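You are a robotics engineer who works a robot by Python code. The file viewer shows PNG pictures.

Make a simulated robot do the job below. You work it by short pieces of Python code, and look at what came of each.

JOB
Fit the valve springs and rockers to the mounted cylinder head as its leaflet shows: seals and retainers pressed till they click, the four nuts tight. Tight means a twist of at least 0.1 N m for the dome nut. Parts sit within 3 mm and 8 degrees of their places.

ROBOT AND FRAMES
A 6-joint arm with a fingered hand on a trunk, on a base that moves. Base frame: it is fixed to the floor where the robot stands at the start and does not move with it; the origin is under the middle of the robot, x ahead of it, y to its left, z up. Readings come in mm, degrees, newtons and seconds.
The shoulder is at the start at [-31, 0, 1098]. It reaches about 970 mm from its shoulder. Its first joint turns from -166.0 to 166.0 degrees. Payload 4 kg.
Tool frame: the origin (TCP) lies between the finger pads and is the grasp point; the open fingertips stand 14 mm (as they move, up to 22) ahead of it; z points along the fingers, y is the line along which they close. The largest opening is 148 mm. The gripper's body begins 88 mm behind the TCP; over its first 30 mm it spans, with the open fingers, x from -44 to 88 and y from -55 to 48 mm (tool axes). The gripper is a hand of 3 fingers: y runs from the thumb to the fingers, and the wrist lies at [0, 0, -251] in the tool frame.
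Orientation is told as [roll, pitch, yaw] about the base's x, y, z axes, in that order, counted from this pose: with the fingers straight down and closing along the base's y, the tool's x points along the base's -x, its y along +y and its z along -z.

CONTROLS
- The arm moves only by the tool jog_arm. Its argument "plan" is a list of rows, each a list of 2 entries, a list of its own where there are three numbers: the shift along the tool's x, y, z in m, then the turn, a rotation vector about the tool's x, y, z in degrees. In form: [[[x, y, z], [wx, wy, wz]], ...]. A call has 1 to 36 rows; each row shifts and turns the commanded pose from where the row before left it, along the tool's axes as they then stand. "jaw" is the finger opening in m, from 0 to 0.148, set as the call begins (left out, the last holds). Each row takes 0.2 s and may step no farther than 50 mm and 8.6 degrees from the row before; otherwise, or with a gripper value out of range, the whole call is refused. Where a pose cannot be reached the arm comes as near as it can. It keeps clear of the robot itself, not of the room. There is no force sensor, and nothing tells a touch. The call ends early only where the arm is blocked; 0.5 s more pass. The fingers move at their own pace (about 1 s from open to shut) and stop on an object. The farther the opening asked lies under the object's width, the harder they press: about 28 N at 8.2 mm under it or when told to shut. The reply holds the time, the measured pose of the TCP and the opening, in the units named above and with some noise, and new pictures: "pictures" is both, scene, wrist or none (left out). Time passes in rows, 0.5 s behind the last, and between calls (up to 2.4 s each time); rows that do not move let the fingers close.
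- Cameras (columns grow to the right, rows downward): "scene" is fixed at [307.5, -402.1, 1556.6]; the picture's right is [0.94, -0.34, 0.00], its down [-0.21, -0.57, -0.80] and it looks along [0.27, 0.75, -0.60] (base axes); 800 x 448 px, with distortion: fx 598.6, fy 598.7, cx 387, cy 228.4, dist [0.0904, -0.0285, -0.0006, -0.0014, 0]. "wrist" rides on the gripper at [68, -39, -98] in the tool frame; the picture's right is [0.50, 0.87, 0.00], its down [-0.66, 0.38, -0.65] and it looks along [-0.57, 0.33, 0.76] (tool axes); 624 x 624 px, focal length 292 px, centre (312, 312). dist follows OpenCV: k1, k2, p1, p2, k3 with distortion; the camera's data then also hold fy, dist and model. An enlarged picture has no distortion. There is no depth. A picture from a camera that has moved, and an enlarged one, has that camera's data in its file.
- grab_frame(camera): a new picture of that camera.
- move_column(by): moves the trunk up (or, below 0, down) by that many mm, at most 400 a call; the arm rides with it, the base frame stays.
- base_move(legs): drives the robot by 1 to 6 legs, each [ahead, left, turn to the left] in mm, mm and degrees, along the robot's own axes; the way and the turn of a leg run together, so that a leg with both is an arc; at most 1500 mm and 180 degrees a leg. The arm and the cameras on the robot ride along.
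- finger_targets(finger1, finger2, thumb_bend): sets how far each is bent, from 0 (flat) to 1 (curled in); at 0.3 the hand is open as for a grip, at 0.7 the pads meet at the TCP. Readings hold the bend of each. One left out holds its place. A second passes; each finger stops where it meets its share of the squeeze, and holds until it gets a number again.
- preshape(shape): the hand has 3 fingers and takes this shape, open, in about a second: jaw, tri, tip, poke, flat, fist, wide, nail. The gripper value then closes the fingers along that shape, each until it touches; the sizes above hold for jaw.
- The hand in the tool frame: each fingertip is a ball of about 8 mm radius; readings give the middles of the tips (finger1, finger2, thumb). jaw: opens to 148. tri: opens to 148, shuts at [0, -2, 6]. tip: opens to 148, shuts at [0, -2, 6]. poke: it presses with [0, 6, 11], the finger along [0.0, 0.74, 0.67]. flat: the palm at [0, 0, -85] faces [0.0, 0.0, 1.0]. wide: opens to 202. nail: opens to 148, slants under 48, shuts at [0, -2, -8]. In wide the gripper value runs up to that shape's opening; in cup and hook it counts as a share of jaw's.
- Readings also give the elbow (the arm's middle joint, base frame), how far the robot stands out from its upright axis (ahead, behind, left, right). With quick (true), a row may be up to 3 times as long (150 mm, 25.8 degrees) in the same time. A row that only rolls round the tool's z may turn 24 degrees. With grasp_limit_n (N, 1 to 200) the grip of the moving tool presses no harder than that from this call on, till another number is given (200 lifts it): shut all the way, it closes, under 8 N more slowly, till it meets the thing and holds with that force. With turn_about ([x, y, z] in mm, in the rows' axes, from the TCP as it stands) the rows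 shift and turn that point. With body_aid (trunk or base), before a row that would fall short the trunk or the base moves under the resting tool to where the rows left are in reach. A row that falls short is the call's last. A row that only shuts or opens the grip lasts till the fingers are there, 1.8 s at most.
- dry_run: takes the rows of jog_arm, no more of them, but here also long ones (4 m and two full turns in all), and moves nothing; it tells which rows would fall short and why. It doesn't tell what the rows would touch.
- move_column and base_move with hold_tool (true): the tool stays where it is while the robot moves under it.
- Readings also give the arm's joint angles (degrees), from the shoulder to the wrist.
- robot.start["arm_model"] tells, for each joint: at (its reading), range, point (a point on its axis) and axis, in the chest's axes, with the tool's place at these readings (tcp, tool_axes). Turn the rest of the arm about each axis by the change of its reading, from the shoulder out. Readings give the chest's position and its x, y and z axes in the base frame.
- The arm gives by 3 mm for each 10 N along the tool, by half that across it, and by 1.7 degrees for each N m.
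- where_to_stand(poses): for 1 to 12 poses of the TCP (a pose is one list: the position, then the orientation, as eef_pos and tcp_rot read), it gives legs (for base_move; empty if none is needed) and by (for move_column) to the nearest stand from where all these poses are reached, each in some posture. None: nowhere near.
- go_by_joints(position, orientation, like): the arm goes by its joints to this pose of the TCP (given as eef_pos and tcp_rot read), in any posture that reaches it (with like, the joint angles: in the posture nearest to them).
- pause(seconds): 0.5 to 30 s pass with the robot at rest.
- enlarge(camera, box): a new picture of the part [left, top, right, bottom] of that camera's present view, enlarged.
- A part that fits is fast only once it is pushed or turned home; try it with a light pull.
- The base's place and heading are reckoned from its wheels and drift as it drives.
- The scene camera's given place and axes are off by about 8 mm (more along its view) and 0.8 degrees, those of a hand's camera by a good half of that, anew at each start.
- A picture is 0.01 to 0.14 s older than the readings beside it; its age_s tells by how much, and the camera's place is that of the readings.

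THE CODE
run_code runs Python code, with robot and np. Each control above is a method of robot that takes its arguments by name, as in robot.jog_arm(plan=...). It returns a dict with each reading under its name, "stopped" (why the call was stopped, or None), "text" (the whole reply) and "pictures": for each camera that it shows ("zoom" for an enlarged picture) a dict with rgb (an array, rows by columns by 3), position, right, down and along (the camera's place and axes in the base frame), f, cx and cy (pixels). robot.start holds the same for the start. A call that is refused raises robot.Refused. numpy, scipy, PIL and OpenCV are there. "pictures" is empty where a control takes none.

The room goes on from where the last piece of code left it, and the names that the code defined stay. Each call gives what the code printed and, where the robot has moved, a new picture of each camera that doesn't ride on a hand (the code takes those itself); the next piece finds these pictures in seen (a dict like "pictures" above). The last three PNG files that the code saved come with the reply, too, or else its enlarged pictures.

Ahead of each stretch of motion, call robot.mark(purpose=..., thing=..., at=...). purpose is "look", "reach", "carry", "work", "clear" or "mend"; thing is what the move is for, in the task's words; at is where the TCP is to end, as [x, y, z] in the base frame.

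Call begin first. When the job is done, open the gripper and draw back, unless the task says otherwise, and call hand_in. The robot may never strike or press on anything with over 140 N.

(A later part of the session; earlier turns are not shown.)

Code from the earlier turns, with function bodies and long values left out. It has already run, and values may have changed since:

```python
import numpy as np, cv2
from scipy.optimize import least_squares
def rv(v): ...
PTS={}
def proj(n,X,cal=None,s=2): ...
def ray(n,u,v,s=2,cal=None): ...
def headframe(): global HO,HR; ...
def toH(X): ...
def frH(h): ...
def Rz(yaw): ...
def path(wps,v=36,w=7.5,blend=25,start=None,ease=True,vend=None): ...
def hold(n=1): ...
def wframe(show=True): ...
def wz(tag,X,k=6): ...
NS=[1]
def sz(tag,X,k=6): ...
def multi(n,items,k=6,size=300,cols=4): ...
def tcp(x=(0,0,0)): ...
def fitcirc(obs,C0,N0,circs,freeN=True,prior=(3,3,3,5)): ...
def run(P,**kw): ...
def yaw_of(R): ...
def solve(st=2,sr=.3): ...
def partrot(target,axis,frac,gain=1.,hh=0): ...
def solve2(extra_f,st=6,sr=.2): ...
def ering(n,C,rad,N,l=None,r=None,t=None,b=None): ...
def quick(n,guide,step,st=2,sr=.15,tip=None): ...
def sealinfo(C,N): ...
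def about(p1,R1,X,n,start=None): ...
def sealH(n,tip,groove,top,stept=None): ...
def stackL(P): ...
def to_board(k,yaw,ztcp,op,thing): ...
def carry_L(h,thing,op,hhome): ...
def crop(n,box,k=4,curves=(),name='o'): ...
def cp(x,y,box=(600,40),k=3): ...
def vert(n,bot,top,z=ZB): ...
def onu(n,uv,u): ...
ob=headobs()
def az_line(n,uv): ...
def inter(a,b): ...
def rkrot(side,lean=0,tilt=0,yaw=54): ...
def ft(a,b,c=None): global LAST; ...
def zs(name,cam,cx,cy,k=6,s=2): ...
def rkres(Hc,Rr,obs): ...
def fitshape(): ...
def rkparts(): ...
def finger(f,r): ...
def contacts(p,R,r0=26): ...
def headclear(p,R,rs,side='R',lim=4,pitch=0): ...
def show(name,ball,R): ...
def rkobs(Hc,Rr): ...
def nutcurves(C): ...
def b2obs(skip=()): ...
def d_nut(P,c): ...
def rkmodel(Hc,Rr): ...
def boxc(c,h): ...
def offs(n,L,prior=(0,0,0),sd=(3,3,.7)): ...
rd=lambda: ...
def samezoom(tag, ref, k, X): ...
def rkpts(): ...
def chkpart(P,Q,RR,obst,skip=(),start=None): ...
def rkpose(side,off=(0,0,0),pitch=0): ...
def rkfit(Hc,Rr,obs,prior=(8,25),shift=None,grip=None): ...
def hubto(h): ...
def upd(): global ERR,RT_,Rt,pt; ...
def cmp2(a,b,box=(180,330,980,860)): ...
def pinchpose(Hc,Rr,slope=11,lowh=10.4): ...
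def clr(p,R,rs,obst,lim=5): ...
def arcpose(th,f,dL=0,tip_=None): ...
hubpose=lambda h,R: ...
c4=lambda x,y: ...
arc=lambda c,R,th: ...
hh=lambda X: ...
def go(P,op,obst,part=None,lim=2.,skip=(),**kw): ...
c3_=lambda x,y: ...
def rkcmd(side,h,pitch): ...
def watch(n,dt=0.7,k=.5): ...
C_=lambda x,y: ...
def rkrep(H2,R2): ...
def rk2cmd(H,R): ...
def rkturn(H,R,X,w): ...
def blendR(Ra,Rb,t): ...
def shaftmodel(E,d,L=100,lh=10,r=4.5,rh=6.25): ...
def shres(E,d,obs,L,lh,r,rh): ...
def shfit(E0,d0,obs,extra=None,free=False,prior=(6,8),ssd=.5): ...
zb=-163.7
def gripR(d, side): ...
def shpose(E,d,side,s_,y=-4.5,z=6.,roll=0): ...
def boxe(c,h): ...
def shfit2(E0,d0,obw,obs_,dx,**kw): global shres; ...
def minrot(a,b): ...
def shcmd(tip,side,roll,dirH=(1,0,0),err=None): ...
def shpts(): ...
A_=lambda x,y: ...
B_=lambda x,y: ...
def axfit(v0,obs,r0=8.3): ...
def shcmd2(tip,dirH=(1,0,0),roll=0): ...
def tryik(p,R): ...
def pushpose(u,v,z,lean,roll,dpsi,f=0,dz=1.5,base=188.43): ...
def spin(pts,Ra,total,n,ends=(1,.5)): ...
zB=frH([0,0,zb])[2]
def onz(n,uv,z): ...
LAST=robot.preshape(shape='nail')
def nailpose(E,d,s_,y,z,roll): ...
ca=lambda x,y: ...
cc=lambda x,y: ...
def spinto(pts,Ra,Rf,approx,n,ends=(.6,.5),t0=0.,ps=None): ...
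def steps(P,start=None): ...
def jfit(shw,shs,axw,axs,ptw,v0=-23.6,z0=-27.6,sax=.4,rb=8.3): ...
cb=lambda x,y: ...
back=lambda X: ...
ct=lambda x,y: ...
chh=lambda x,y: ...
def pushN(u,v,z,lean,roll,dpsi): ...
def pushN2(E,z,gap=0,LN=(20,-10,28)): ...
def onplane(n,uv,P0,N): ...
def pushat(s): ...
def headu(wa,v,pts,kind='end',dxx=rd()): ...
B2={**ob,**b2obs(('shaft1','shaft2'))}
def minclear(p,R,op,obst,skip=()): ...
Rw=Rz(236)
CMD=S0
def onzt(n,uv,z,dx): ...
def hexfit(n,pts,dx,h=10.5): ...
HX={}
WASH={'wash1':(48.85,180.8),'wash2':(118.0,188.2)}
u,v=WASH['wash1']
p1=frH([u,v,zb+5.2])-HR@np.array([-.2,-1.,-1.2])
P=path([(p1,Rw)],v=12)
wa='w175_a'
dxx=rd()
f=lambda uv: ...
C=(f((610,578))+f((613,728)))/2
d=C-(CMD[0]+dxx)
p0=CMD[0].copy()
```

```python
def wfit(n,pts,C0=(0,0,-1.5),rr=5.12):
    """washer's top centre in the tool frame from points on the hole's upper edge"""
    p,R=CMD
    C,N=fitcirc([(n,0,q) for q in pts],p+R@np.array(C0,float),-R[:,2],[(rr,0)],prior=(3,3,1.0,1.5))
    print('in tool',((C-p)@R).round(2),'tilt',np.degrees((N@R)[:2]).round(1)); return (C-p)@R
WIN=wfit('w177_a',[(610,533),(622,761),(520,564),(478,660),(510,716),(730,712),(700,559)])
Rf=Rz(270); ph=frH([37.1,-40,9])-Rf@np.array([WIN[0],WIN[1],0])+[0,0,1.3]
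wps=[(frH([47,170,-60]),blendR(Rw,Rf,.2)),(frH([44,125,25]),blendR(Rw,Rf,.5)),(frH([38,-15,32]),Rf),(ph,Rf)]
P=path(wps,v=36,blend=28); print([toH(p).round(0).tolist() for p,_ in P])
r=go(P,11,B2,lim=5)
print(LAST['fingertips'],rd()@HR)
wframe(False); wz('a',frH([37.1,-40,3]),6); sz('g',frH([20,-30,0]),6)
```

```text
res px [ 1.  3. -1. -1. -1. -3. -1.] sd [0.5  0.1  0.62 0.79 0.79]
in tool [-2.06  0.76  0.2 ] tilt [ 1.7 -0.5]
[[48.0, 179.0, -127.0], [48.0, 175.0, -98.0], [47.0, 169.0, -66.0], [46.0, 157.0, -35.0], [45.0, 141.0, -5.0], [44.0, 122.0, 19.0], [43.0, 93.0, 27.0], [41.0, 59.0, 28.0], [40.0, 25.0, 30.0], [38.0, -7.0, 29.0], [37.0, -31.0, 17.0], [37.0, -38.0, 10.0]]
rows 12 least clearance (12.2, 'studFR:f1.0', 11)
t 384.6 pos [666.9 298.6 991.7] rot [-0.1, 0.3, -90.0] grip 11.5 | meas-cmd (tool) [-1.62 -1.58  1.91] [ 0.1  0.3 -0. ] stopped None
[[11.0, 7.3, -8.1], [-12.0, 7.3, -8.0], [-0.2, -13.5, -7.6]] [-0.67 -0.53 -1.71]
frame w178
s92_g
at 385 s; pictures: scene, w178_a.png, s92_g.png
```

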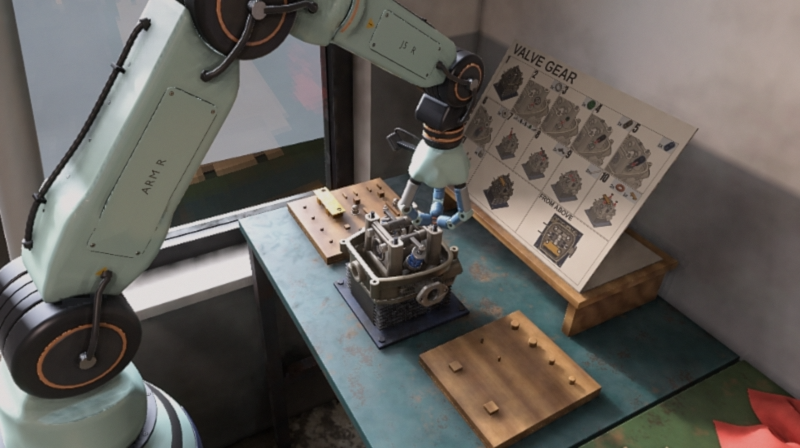

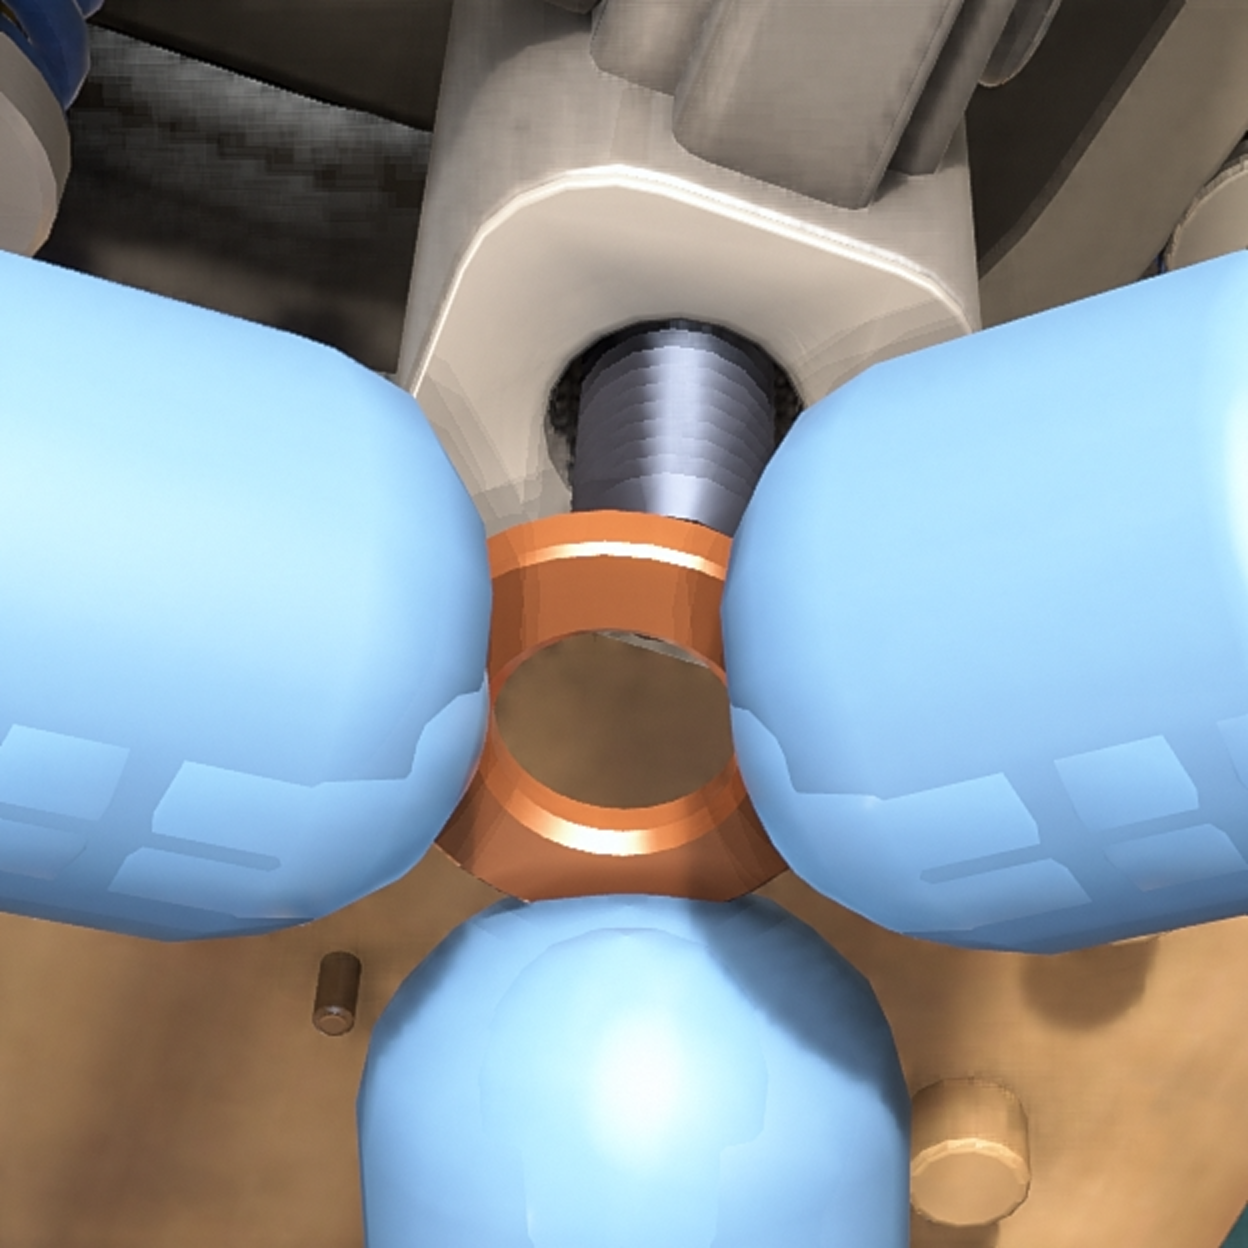

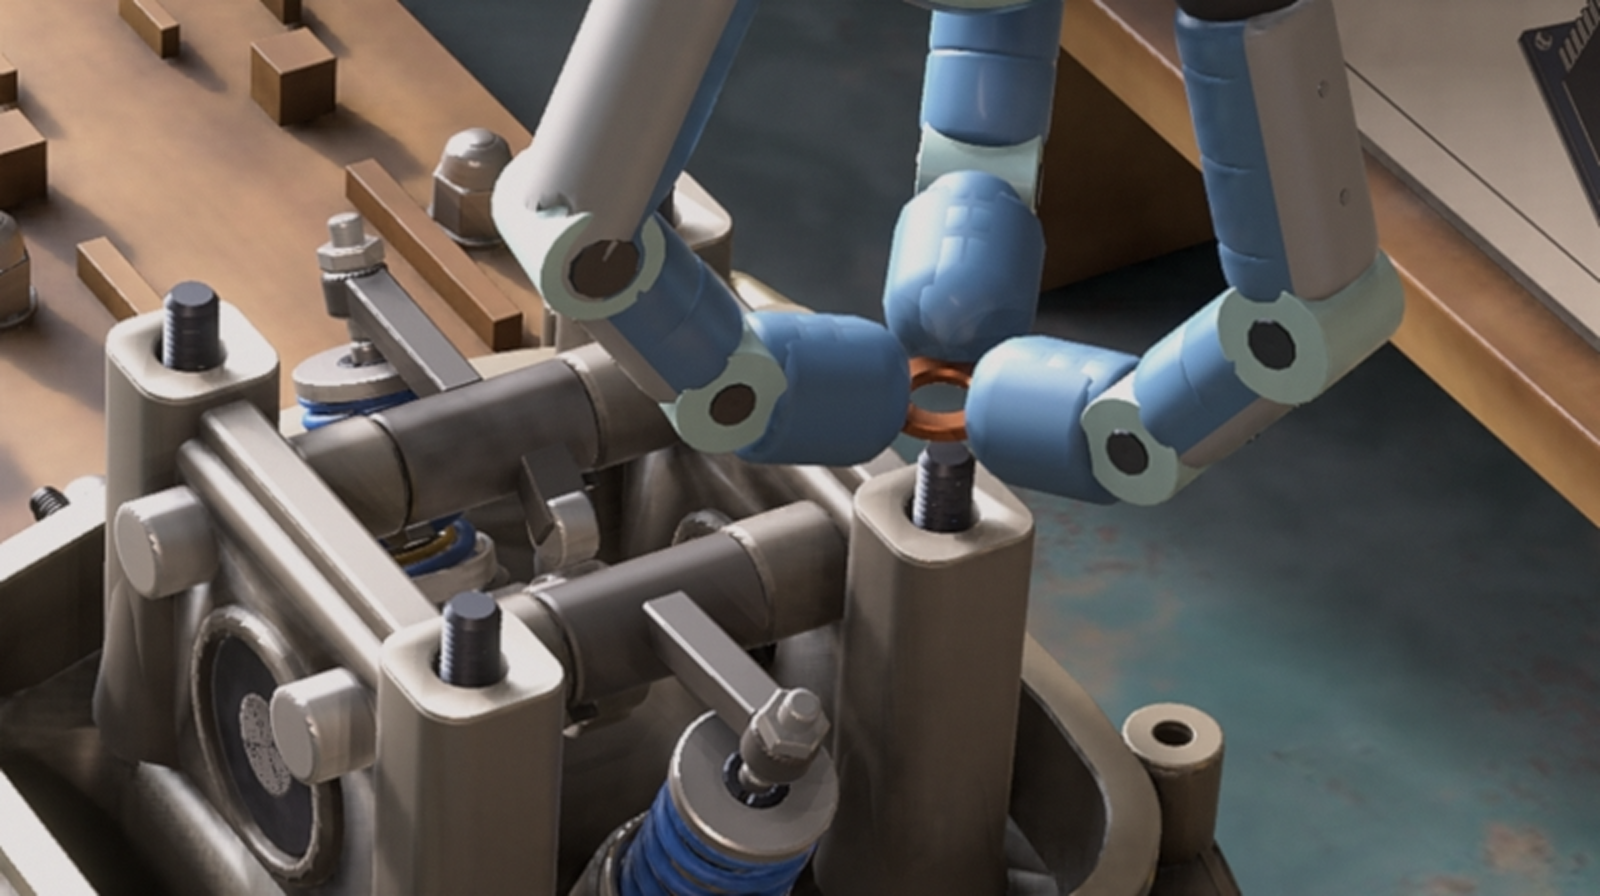

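```python
crop('s92_g',(850,320,1050,560),5,[],'c92')
multi('wrist',[(k,PTS[k]) for k in ('studNR','star','studNL','earFR')],k=6,size=400,cols=2)
```

```text
at 385 s; pictures: c92.png, multi.png
```

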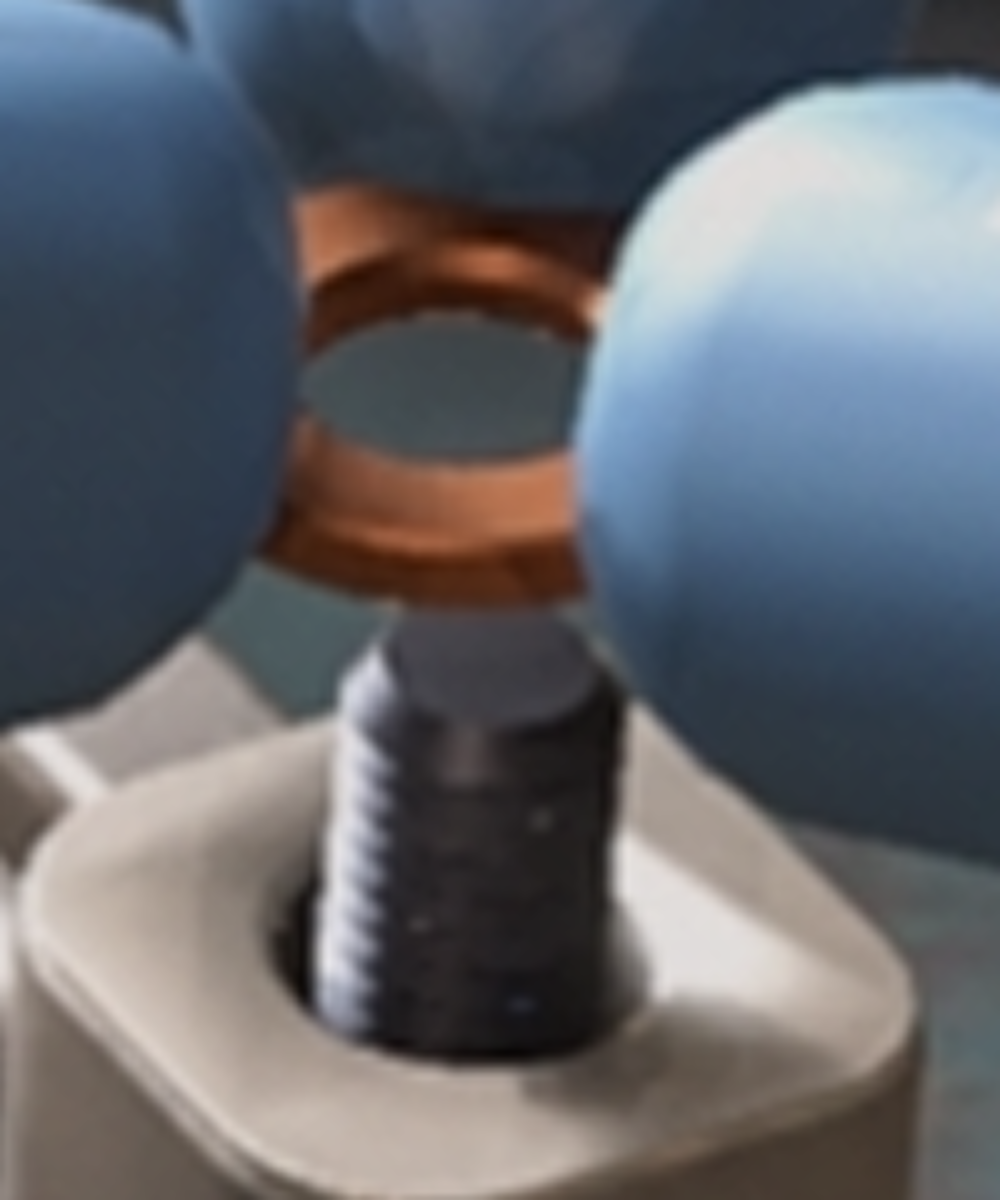

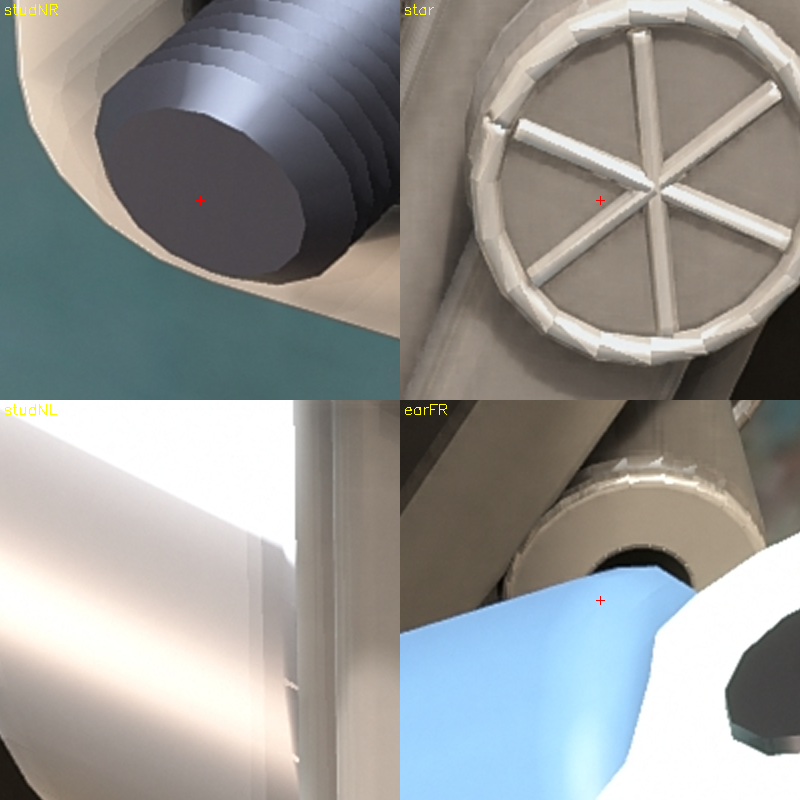

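```python
def mpt(nm,q): tag,x0,y0=multi.off[nm]; return tag,(q[0]+x0,q[1]+y0)
def hoff(L,prior=None,sd=1.5,sw=.25):
    """true hand against commanded hand (shift, small turn) from known points: (pic,X,uv,sigma px)"""
    p=CMD[0]; prior=rd() if prior is None else prior
    f=lambda x:np.r_[np.concatenate([(proj(n,p+(X-p-x[:3])@rv(x[3:]))-np.array(uv))/s for n,X,uv,s in L]),(x[:3]-prior)/sd,x[3:]/sw]
    s=least_squares(f,np.zeros(6)); sdv=np.sqrt(np.diag(np.linalg.inv(s.jac.T@s.jac))); print('hand offset (H)',(s.x[:3]@HR).round(2),'turn',s.x[3:].round(2),'sd',sdv[:3].round(2),'res',s.fun[:-6].round(1)); return s.x[:3],rv(s.x[3:])
def tri2(nw,uw,ns,us,dx,W):
    p=CMD[0]; c1,d1=ray(nw,*uw); c1=p+dx+W@(c1-p); d1=W@d1; c2_,d2_=ray(ns,*us)
    t=np.linalg.lstsq(np.c_[d1,-d2_],c2_-c1,rcond=None)[0]; a,b=c1+d1*t[0],c2_+d2_*t[1]; X=(a+b)/2
    print('point (H)',toH(X).round(2),'gap',round(np.linalg.norm(a-b),2),'in tool',((X-p-dx)@W@CMD[1]).round(2)); return X
def LM(nm,q,s=4): tag,uv=mpt(nm,q); return (tag,PTS[nm],uv,s)
print(toH(PTS['studFR']),toH(PTS['studFL']),toH(PTS['studNR']),toH(PTS['studNL']))
dxx,W=hoff([LM('studNR',(204,196)),LM('star',(656,189)),('w178_a',PTS['studFR']-[0,0,11],(677,419),8)])
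X=tri2('w178_a',(618,720),'s92_g',cp(455,388,(850,320),5),dxx,W)
print(proj('s92_g',PTS['studFR']),cp(493,665,(850,320),5))
```

```text
[ 37.14 -40.12   0.12] [37.04 40.02  0.02] [-37.03 -40.03  -0.04] [-37.15  40.13  -0.1 ]
hand offset (H) [-1.1  -1.64 -2.03] turn [-0.04 -0.05  0.05] sd [0.12 0.17 0.31] res [ 0.2 -0.  -0.1 -0.3 -0.3  0.7]
point (H) [ 35.5  -39.57   9.56] gap 0.35 in tool [-0.08 -0.04 -1.29]
[946.99 452.56] (948.2, 452.6)
at 385 s; pictures: none, as the robot has not moved
```

```python
WIN=np.array([-.08,-.04,-1.3]); p0=CMD[0].copy(); d=PTS['studFR']+[0,0,2.2]-X; print(d@HR)
r=run([(p0+d*[.8,.8,.5],Rf),(p0+d,Rf)])
print(LAST['fingertips'],rd()@HR)
wframe(False); wz('a',frH([37.1,-40,0]),6); sz('g',frH([20,-30,0]),6); crop('s%d_g'%NS[0],(850,340,1050,580),5,[PTS['studFR']],'c93')
```

```text
[ 1.65 -0.55 -7.25]
t 385.3 pos [668.9 299.3 985.3] rot [0.0, 0.2, -90.0] grip 11.5 | meas-cmd (tool) [-0.62 -1.29  1.06] [ 0.   0.2 -0. ] stopped None
[[11.0, 7.3, -8.1], [-12.0, 7.3, -8.0], [-0.2, -13.5, -7.6]] [-0.23  0.42 -0.86]
frame w179
s93_g
at 385 s; pictures: scene, w179_a.png, s93_g.png, c93.png
```

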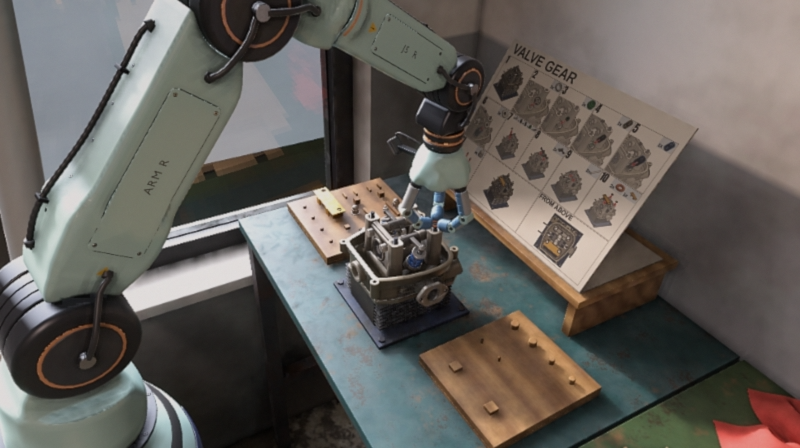

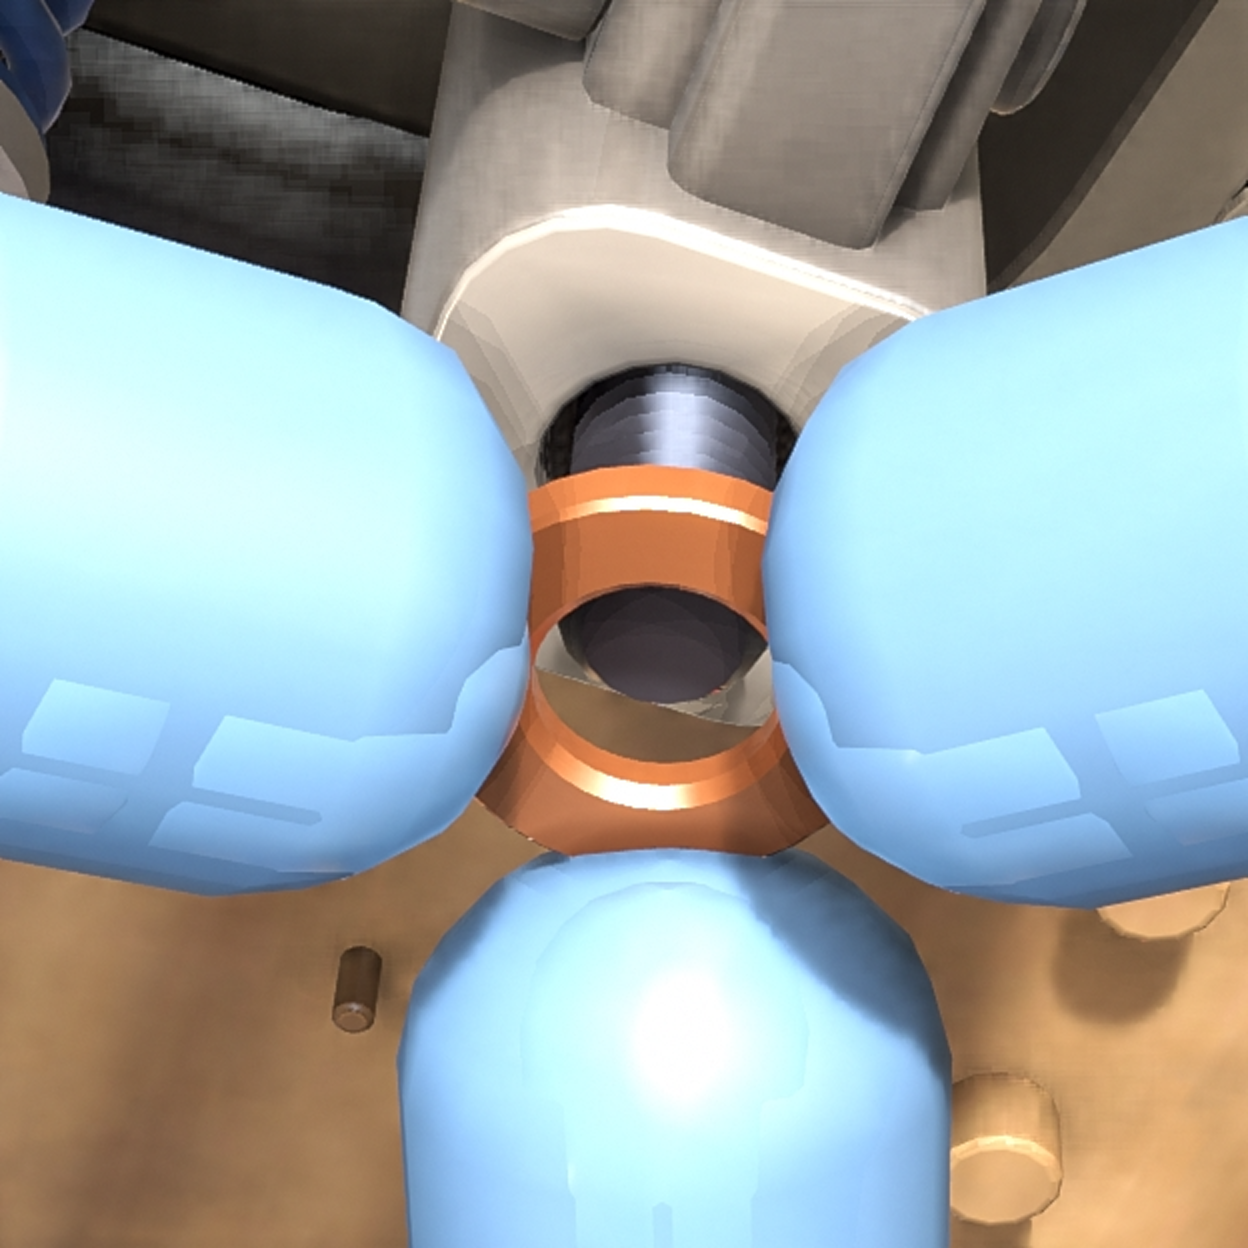

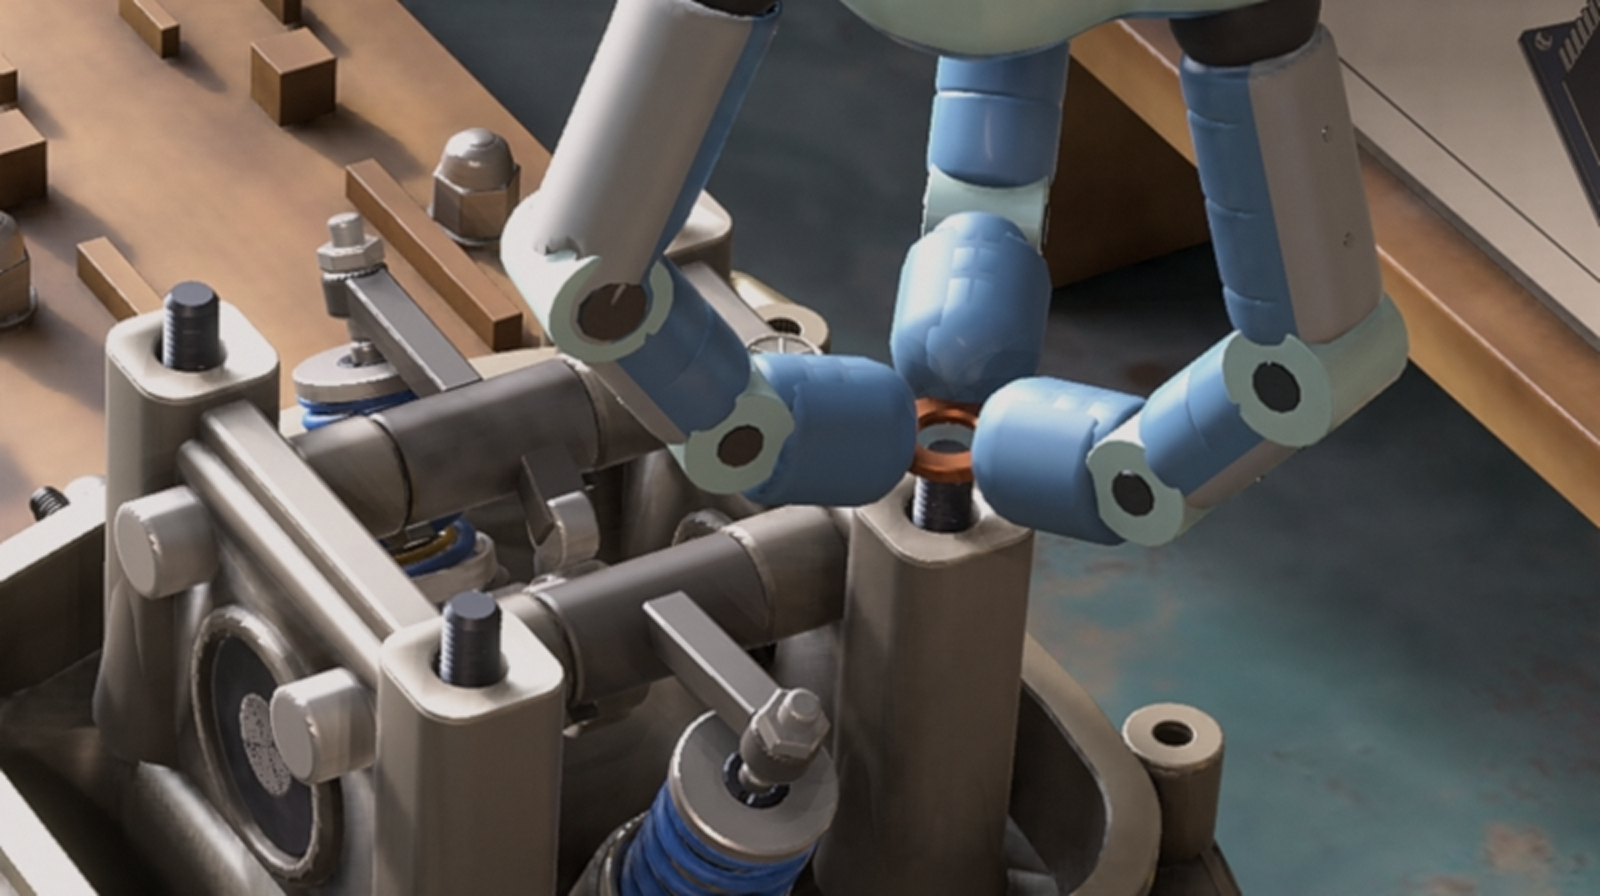

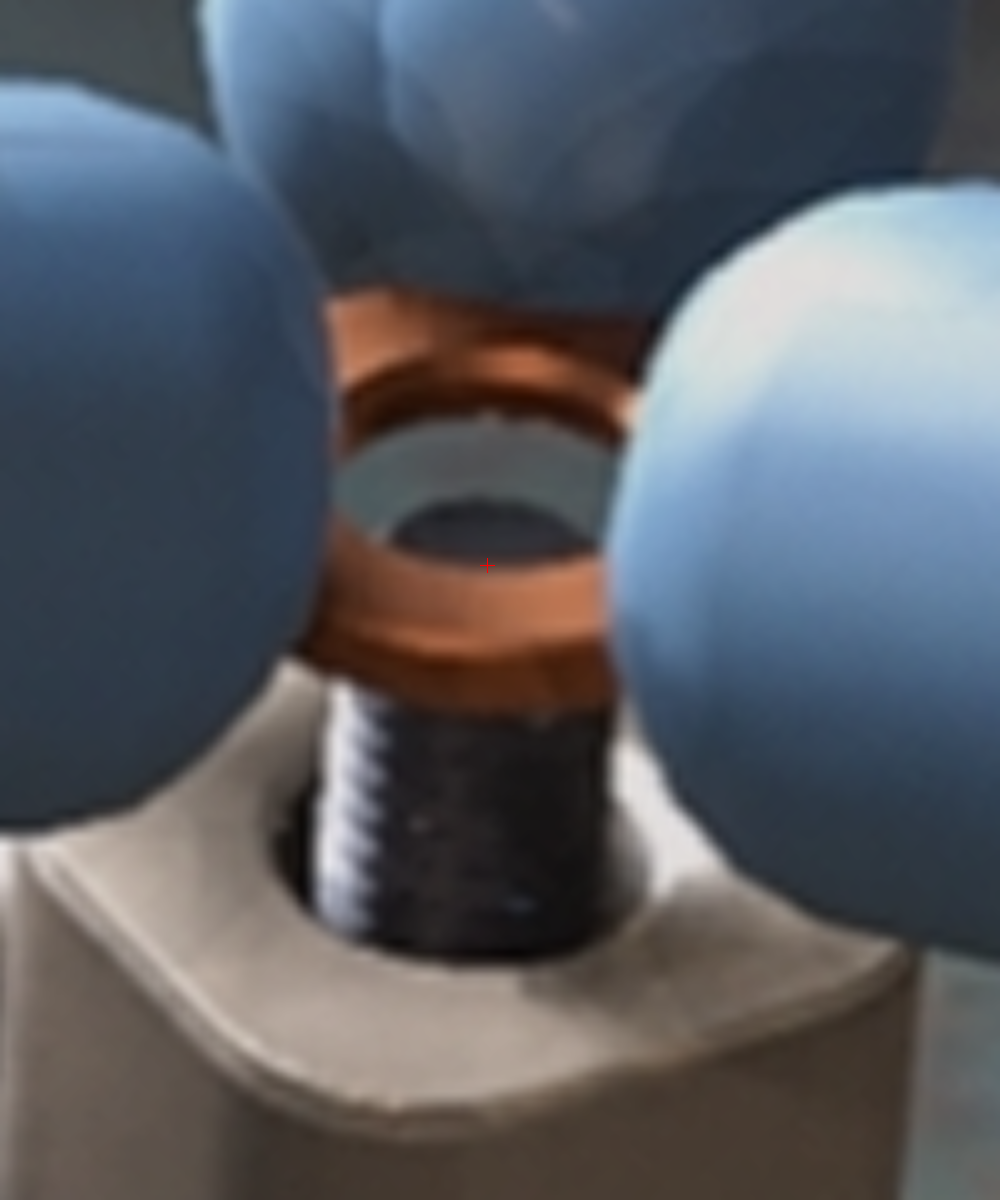

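```python
p0=CMD[0].copy()
r=run([(p0+[0,0,-z],Rf) for z in (2,5,8.5,11)])
print(LAST['fingertips'],rd()@HR)
wframe(False); wz('a',frH([37.1,-40,-8]),6)
```

```text
t 386.4 pos [669.9 297.9 974. ] rot [-0.1, 0.2, -90.0] grip 11.6 | meas-cmd (tool) [-2.02 -0.29  1.36] [ 0.1  0.2 -0. ] stopped None
[[11.0, 7.3, -8.1], [-12.0, 7.3, -8.0], [-0.2, -13.5, -7.6]] [ 0.55 -1.11 -1.16]
frame w180
at 386 s; pictures: scene, w180_a.png
```

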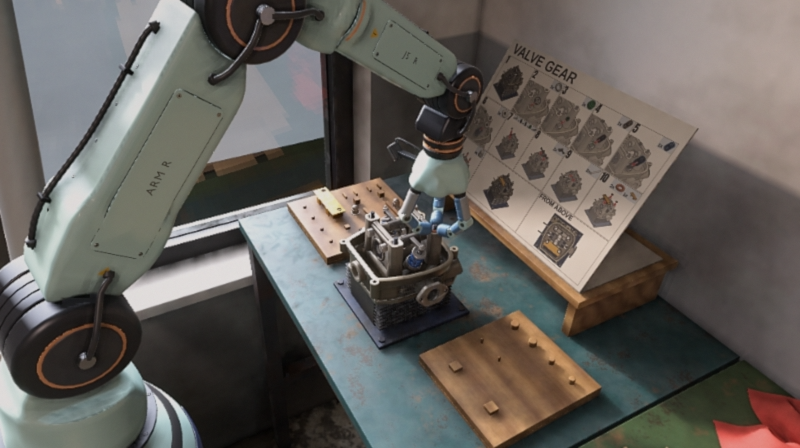

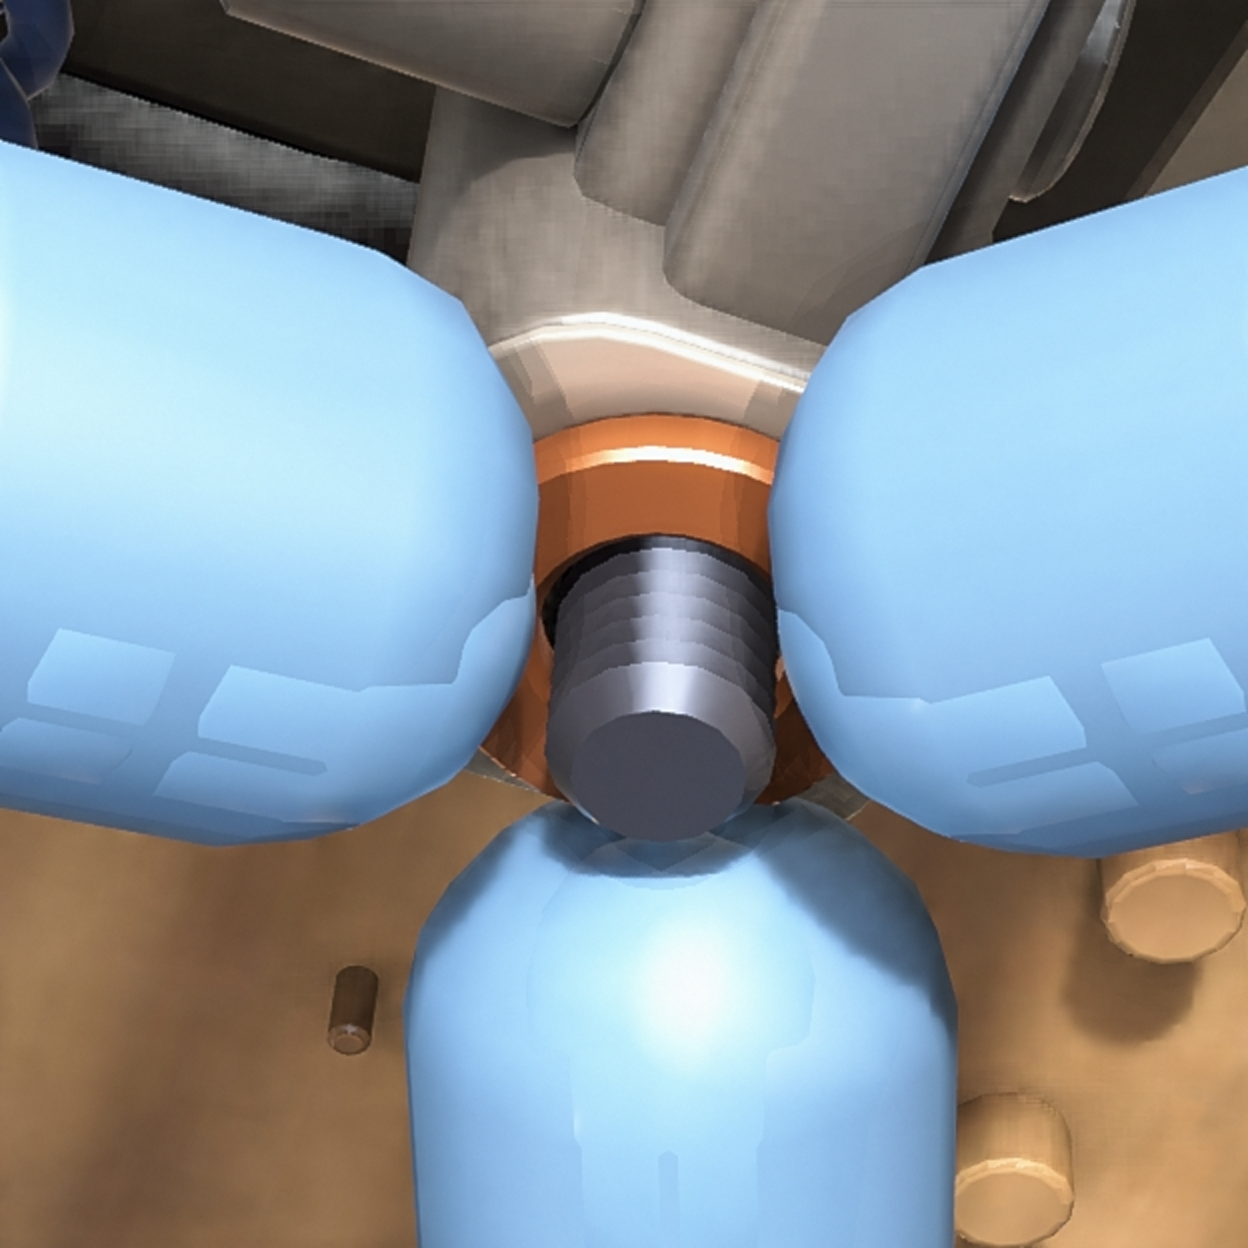

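```python
p0=CMD[0].copy(); u,v=WASH['wash2']; Rw=Rz(265)
B2={**ob,**b2obs(('shaft1','shaft2','wash1'))}
p1=frH([u,v,zb+6])-HR@np.array([-.6,-1.,-.8])
wps=[(p0+[0,0,34],Rf),(frH([85,110,25]),Rf),(frH([114,184,-60]),Rw),(p1+[0,0,30],Rw),(p1,Rw)]
P=hold(2)+path(wps,v=36,blend=22); print([toH(p).round(0).tolist() for p,_ in P])
robot.mark(purpose='clear',thing='first copper washer',at=(p0+[0,0,30]).round(0).tolist())
r=go(P[:4],26,B2,skip=('towerFR','studFR','wall1'),jaw=0.026)
robot.mark(purpose='reach',thing='second copper washer',at=frH([u,v,zb+1]).round(0).tolist())
r=go(P[4:],26,B2,skip=('wash2',))
print(LAST['fingertips'],rd()@HR)
wframe(False); wz('a',frH([u,v,zb]),4); sz('g',frH([20,-10,0]),6)
```

```text
[[38.0, -38.0, -8.0], [38.0, -38.0, -8.0], [38.0, -38.0, 6.0], [43.0, -25.0, 25.0], [53.0, 7.0, 26.0], [63.0, 40.0, 25.0], [73.0, 73.0, 25.0], [83.0, 105.0, 23.0], [92.0, 129.0, 3.0], [101.0, 150.0, -21.0], [110.0, 173.0, -47.0], [115.0, 185.0, -76.0], [117.0, 188.0, -110.0], [119.0, 189.0, -144.0], [119.0, 189.0, -157.0]]
rows 4 least clearance (13.5, 'bossFR:f2.0', 0)
t 388.3 pos [ 672.3  314.  1007.5] rot [0.0, 0.2, -90.0] grip 25.8 | meas-cmd (tool) [-0.05 -0.14  0.94] [ 0.   0.2 -0. ] stopped None
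rows 11 least clearance (7.3, 'board2:f0.0', 10)
t 390.9 pos [715.3 535.7 824.5] rot [-0.1, 0.2, -94.7] grip 25.8 | meas-cmd (tool) [-1.22 -0.87  1.91] [ 0.1  0.2 -0.3] stopped None
[[19.4, 10.8, -8.0], [-17.9, 9.6, -7.7], [0.0, -20.7, -8.1]] [ 0.01 -0.14 -1.71]
frame w181
s94_g
at 391 s; pictures: scene, w181_a.png, s94_g.png
```

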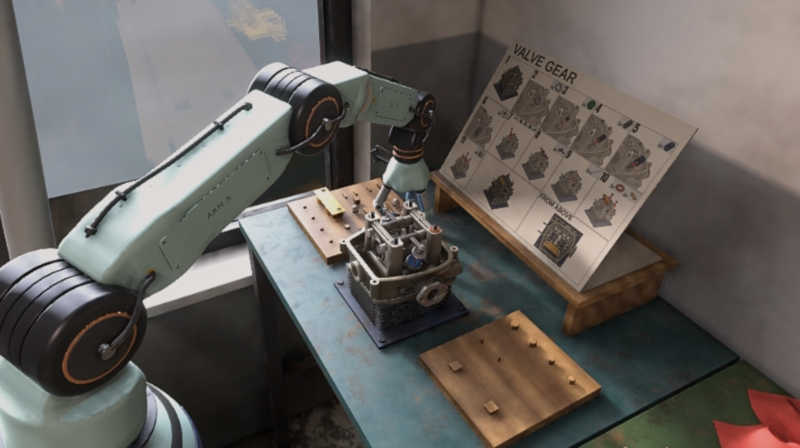

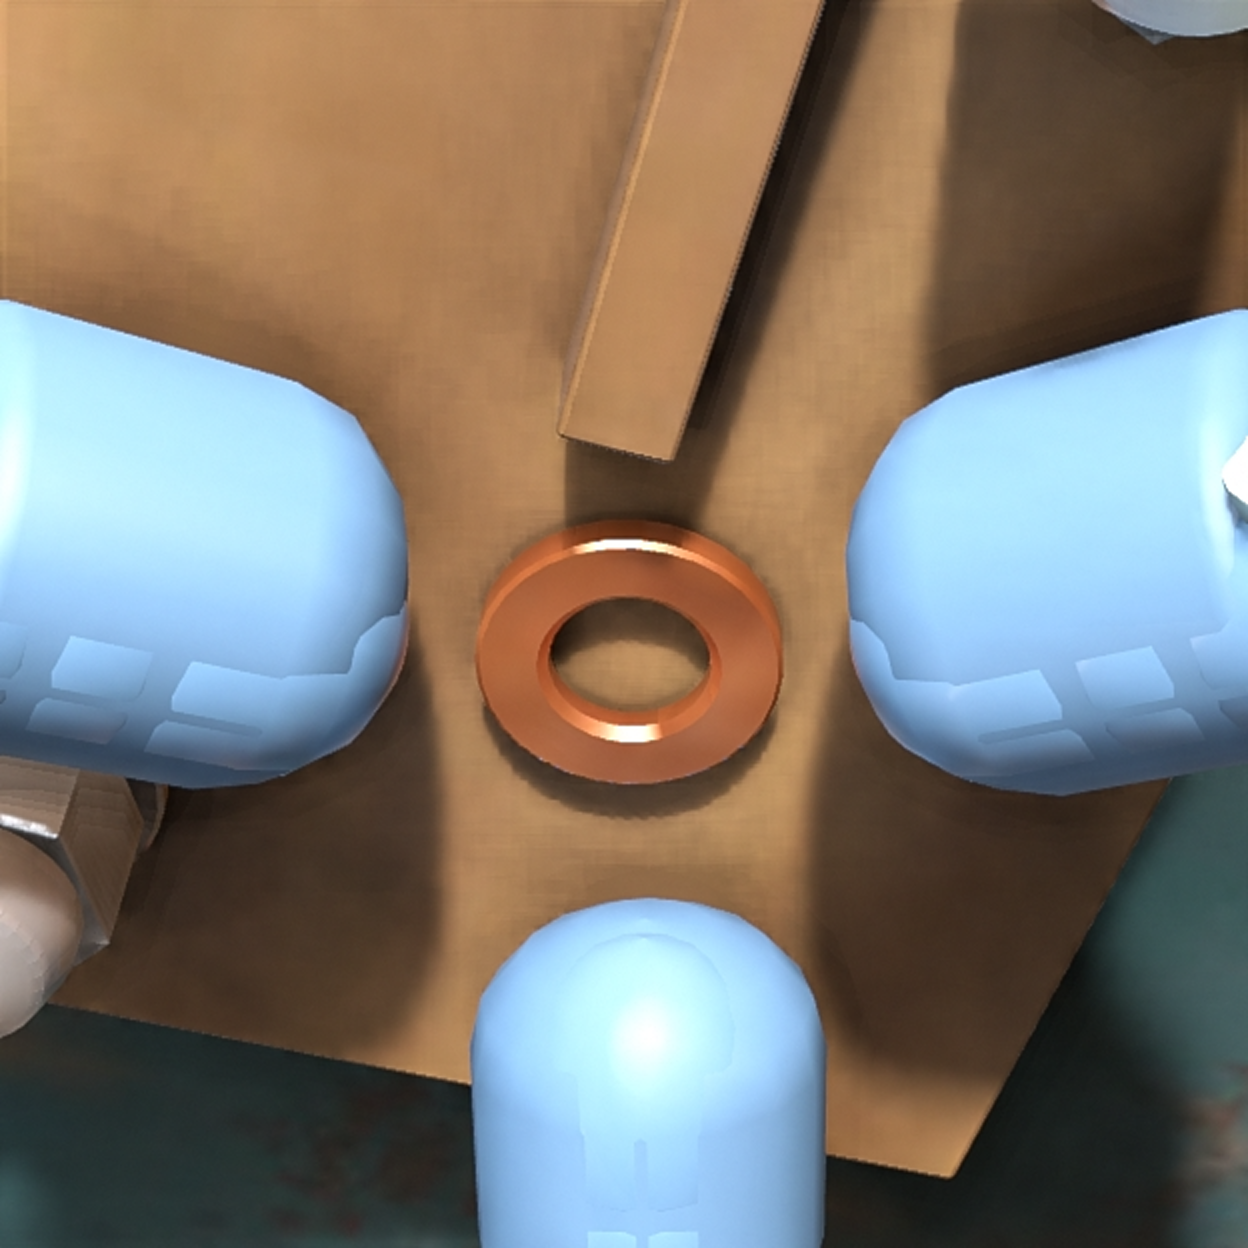

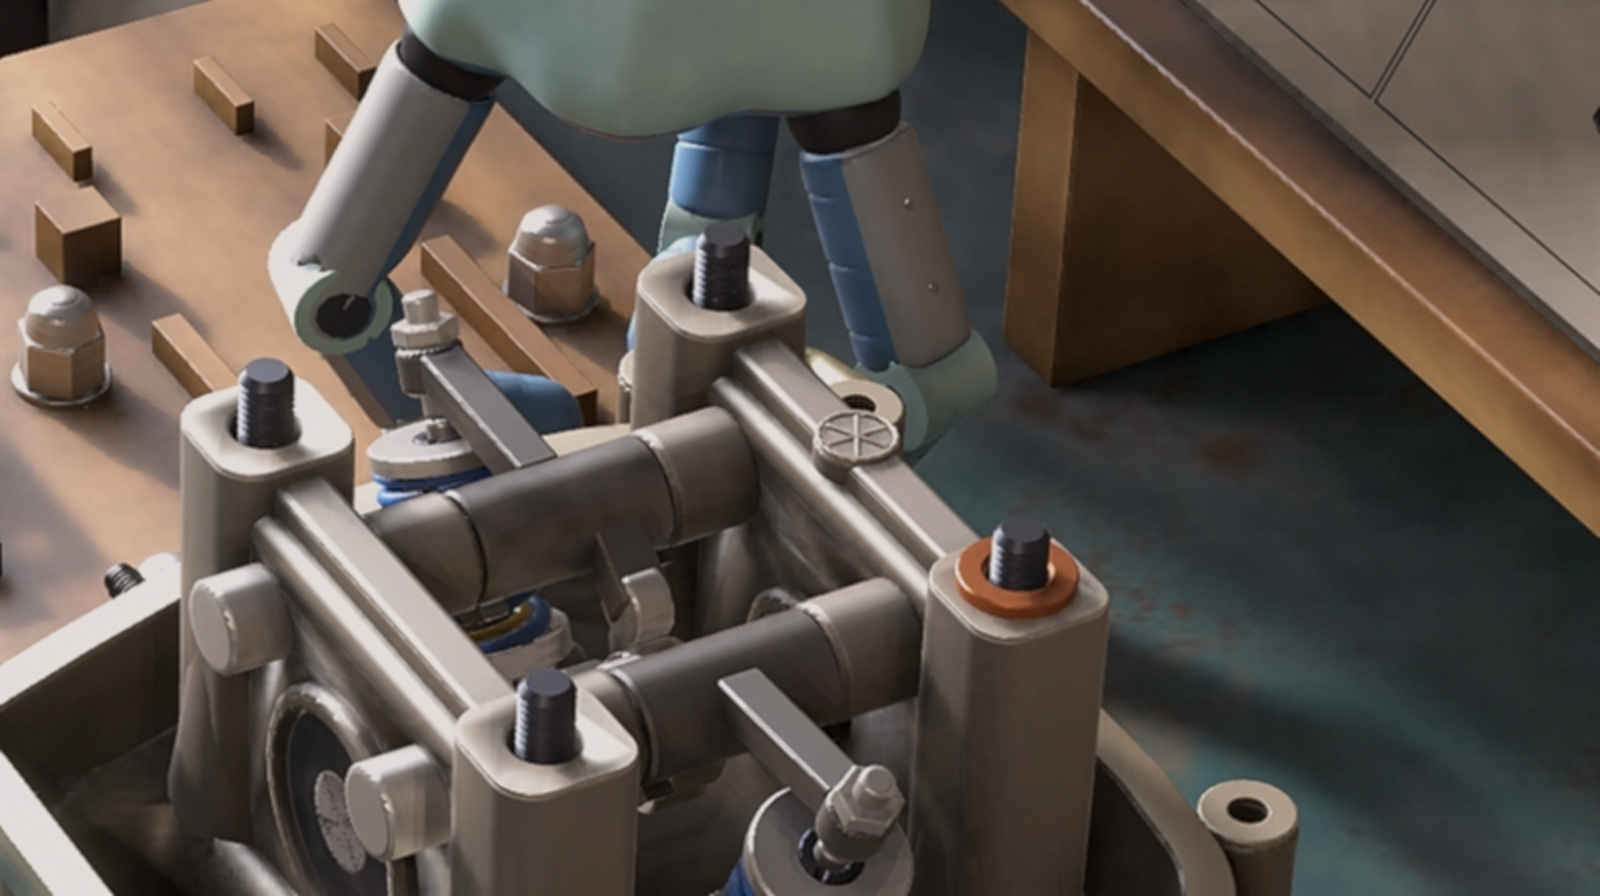

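```python
wa='w181_a'
for dz in (-1.7,-1,-.4):
    dxx=rd(); dxx[2]=dz
    f=lambda uv:onzt(wa,uv,zB+2.5,dxx)
    C=(f((629,593))+f((630,742)))/2; print(dz,toH(C),'OD',np.linalg.norm(f((476,660))-f((783,660))),'in tool',(C-CMD[0]-dxx)@CMD[1])
dxx[2]=-.7; C=(f((629,593))+f((630,742)))/2
d=C-(CMD[0]+dxx); d[2]=(zB+0.3)-(CMD[0]+dxx)[2]; print(d@HR)
p0=CMD[0].copy()
r=run([(p0+d*[1,1,.55],Rw),(p0+d,Rw)]); print(rd()@HR,LAST['fingertips'])
r=run(hold(4),jaw=0.0,grasp_limit_n=5)
print(LAST['fingertips'],rd()@HR)
wframe(False); wz('a',tcp([0,0,-1]),6)
```

```text
-1.7 [ 118.45  188.27 -161.2 ] OD 16.766818119223338 in tool [-0.81  0.03  2.6 ]
-1 [ 118.57  187.73 -161.2 ] OD 16.88301501825835 in tool [-1.3   0.27  3.3 ]
-0.4 [ 118.66  187.27 -161.2 ] OD 16.982612360288503 in tool [-1.73  0.47  3.9 ]
[ 0.   -1.56 -5.8 ]
t 391.6 pos [715.1 534.6 819.2] rot [-0.1, 0.2, -94.7] grip 26.0 | meas-cmd (tool) [-0.81 -1.34  1.41] [ 0.1  0.2 -0.3] stopped None
[-0.35  0.36 -1.21] [[19.4, 10.8, -8.0], [-17.9, 9.6, -7.7], [0.0, -20.7, -8.1]]
t 392.9 pos [715.3 534.7 819.4] rot [-0.1, 0.2, -94.7] grip 10.6 | meas-cmd (tool) [-0.69 -1.15  1.21] [ 0.1  0.2 -0.3] stopped None
[[11.3, 7.4, -8.3], [-12.4, 6.1, -8.3], [0.0, -13.0, -7.9]] [-0.14  0.43 -1.01]
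frame w182
at 393 s; pictures: scene, w182_a.png
```

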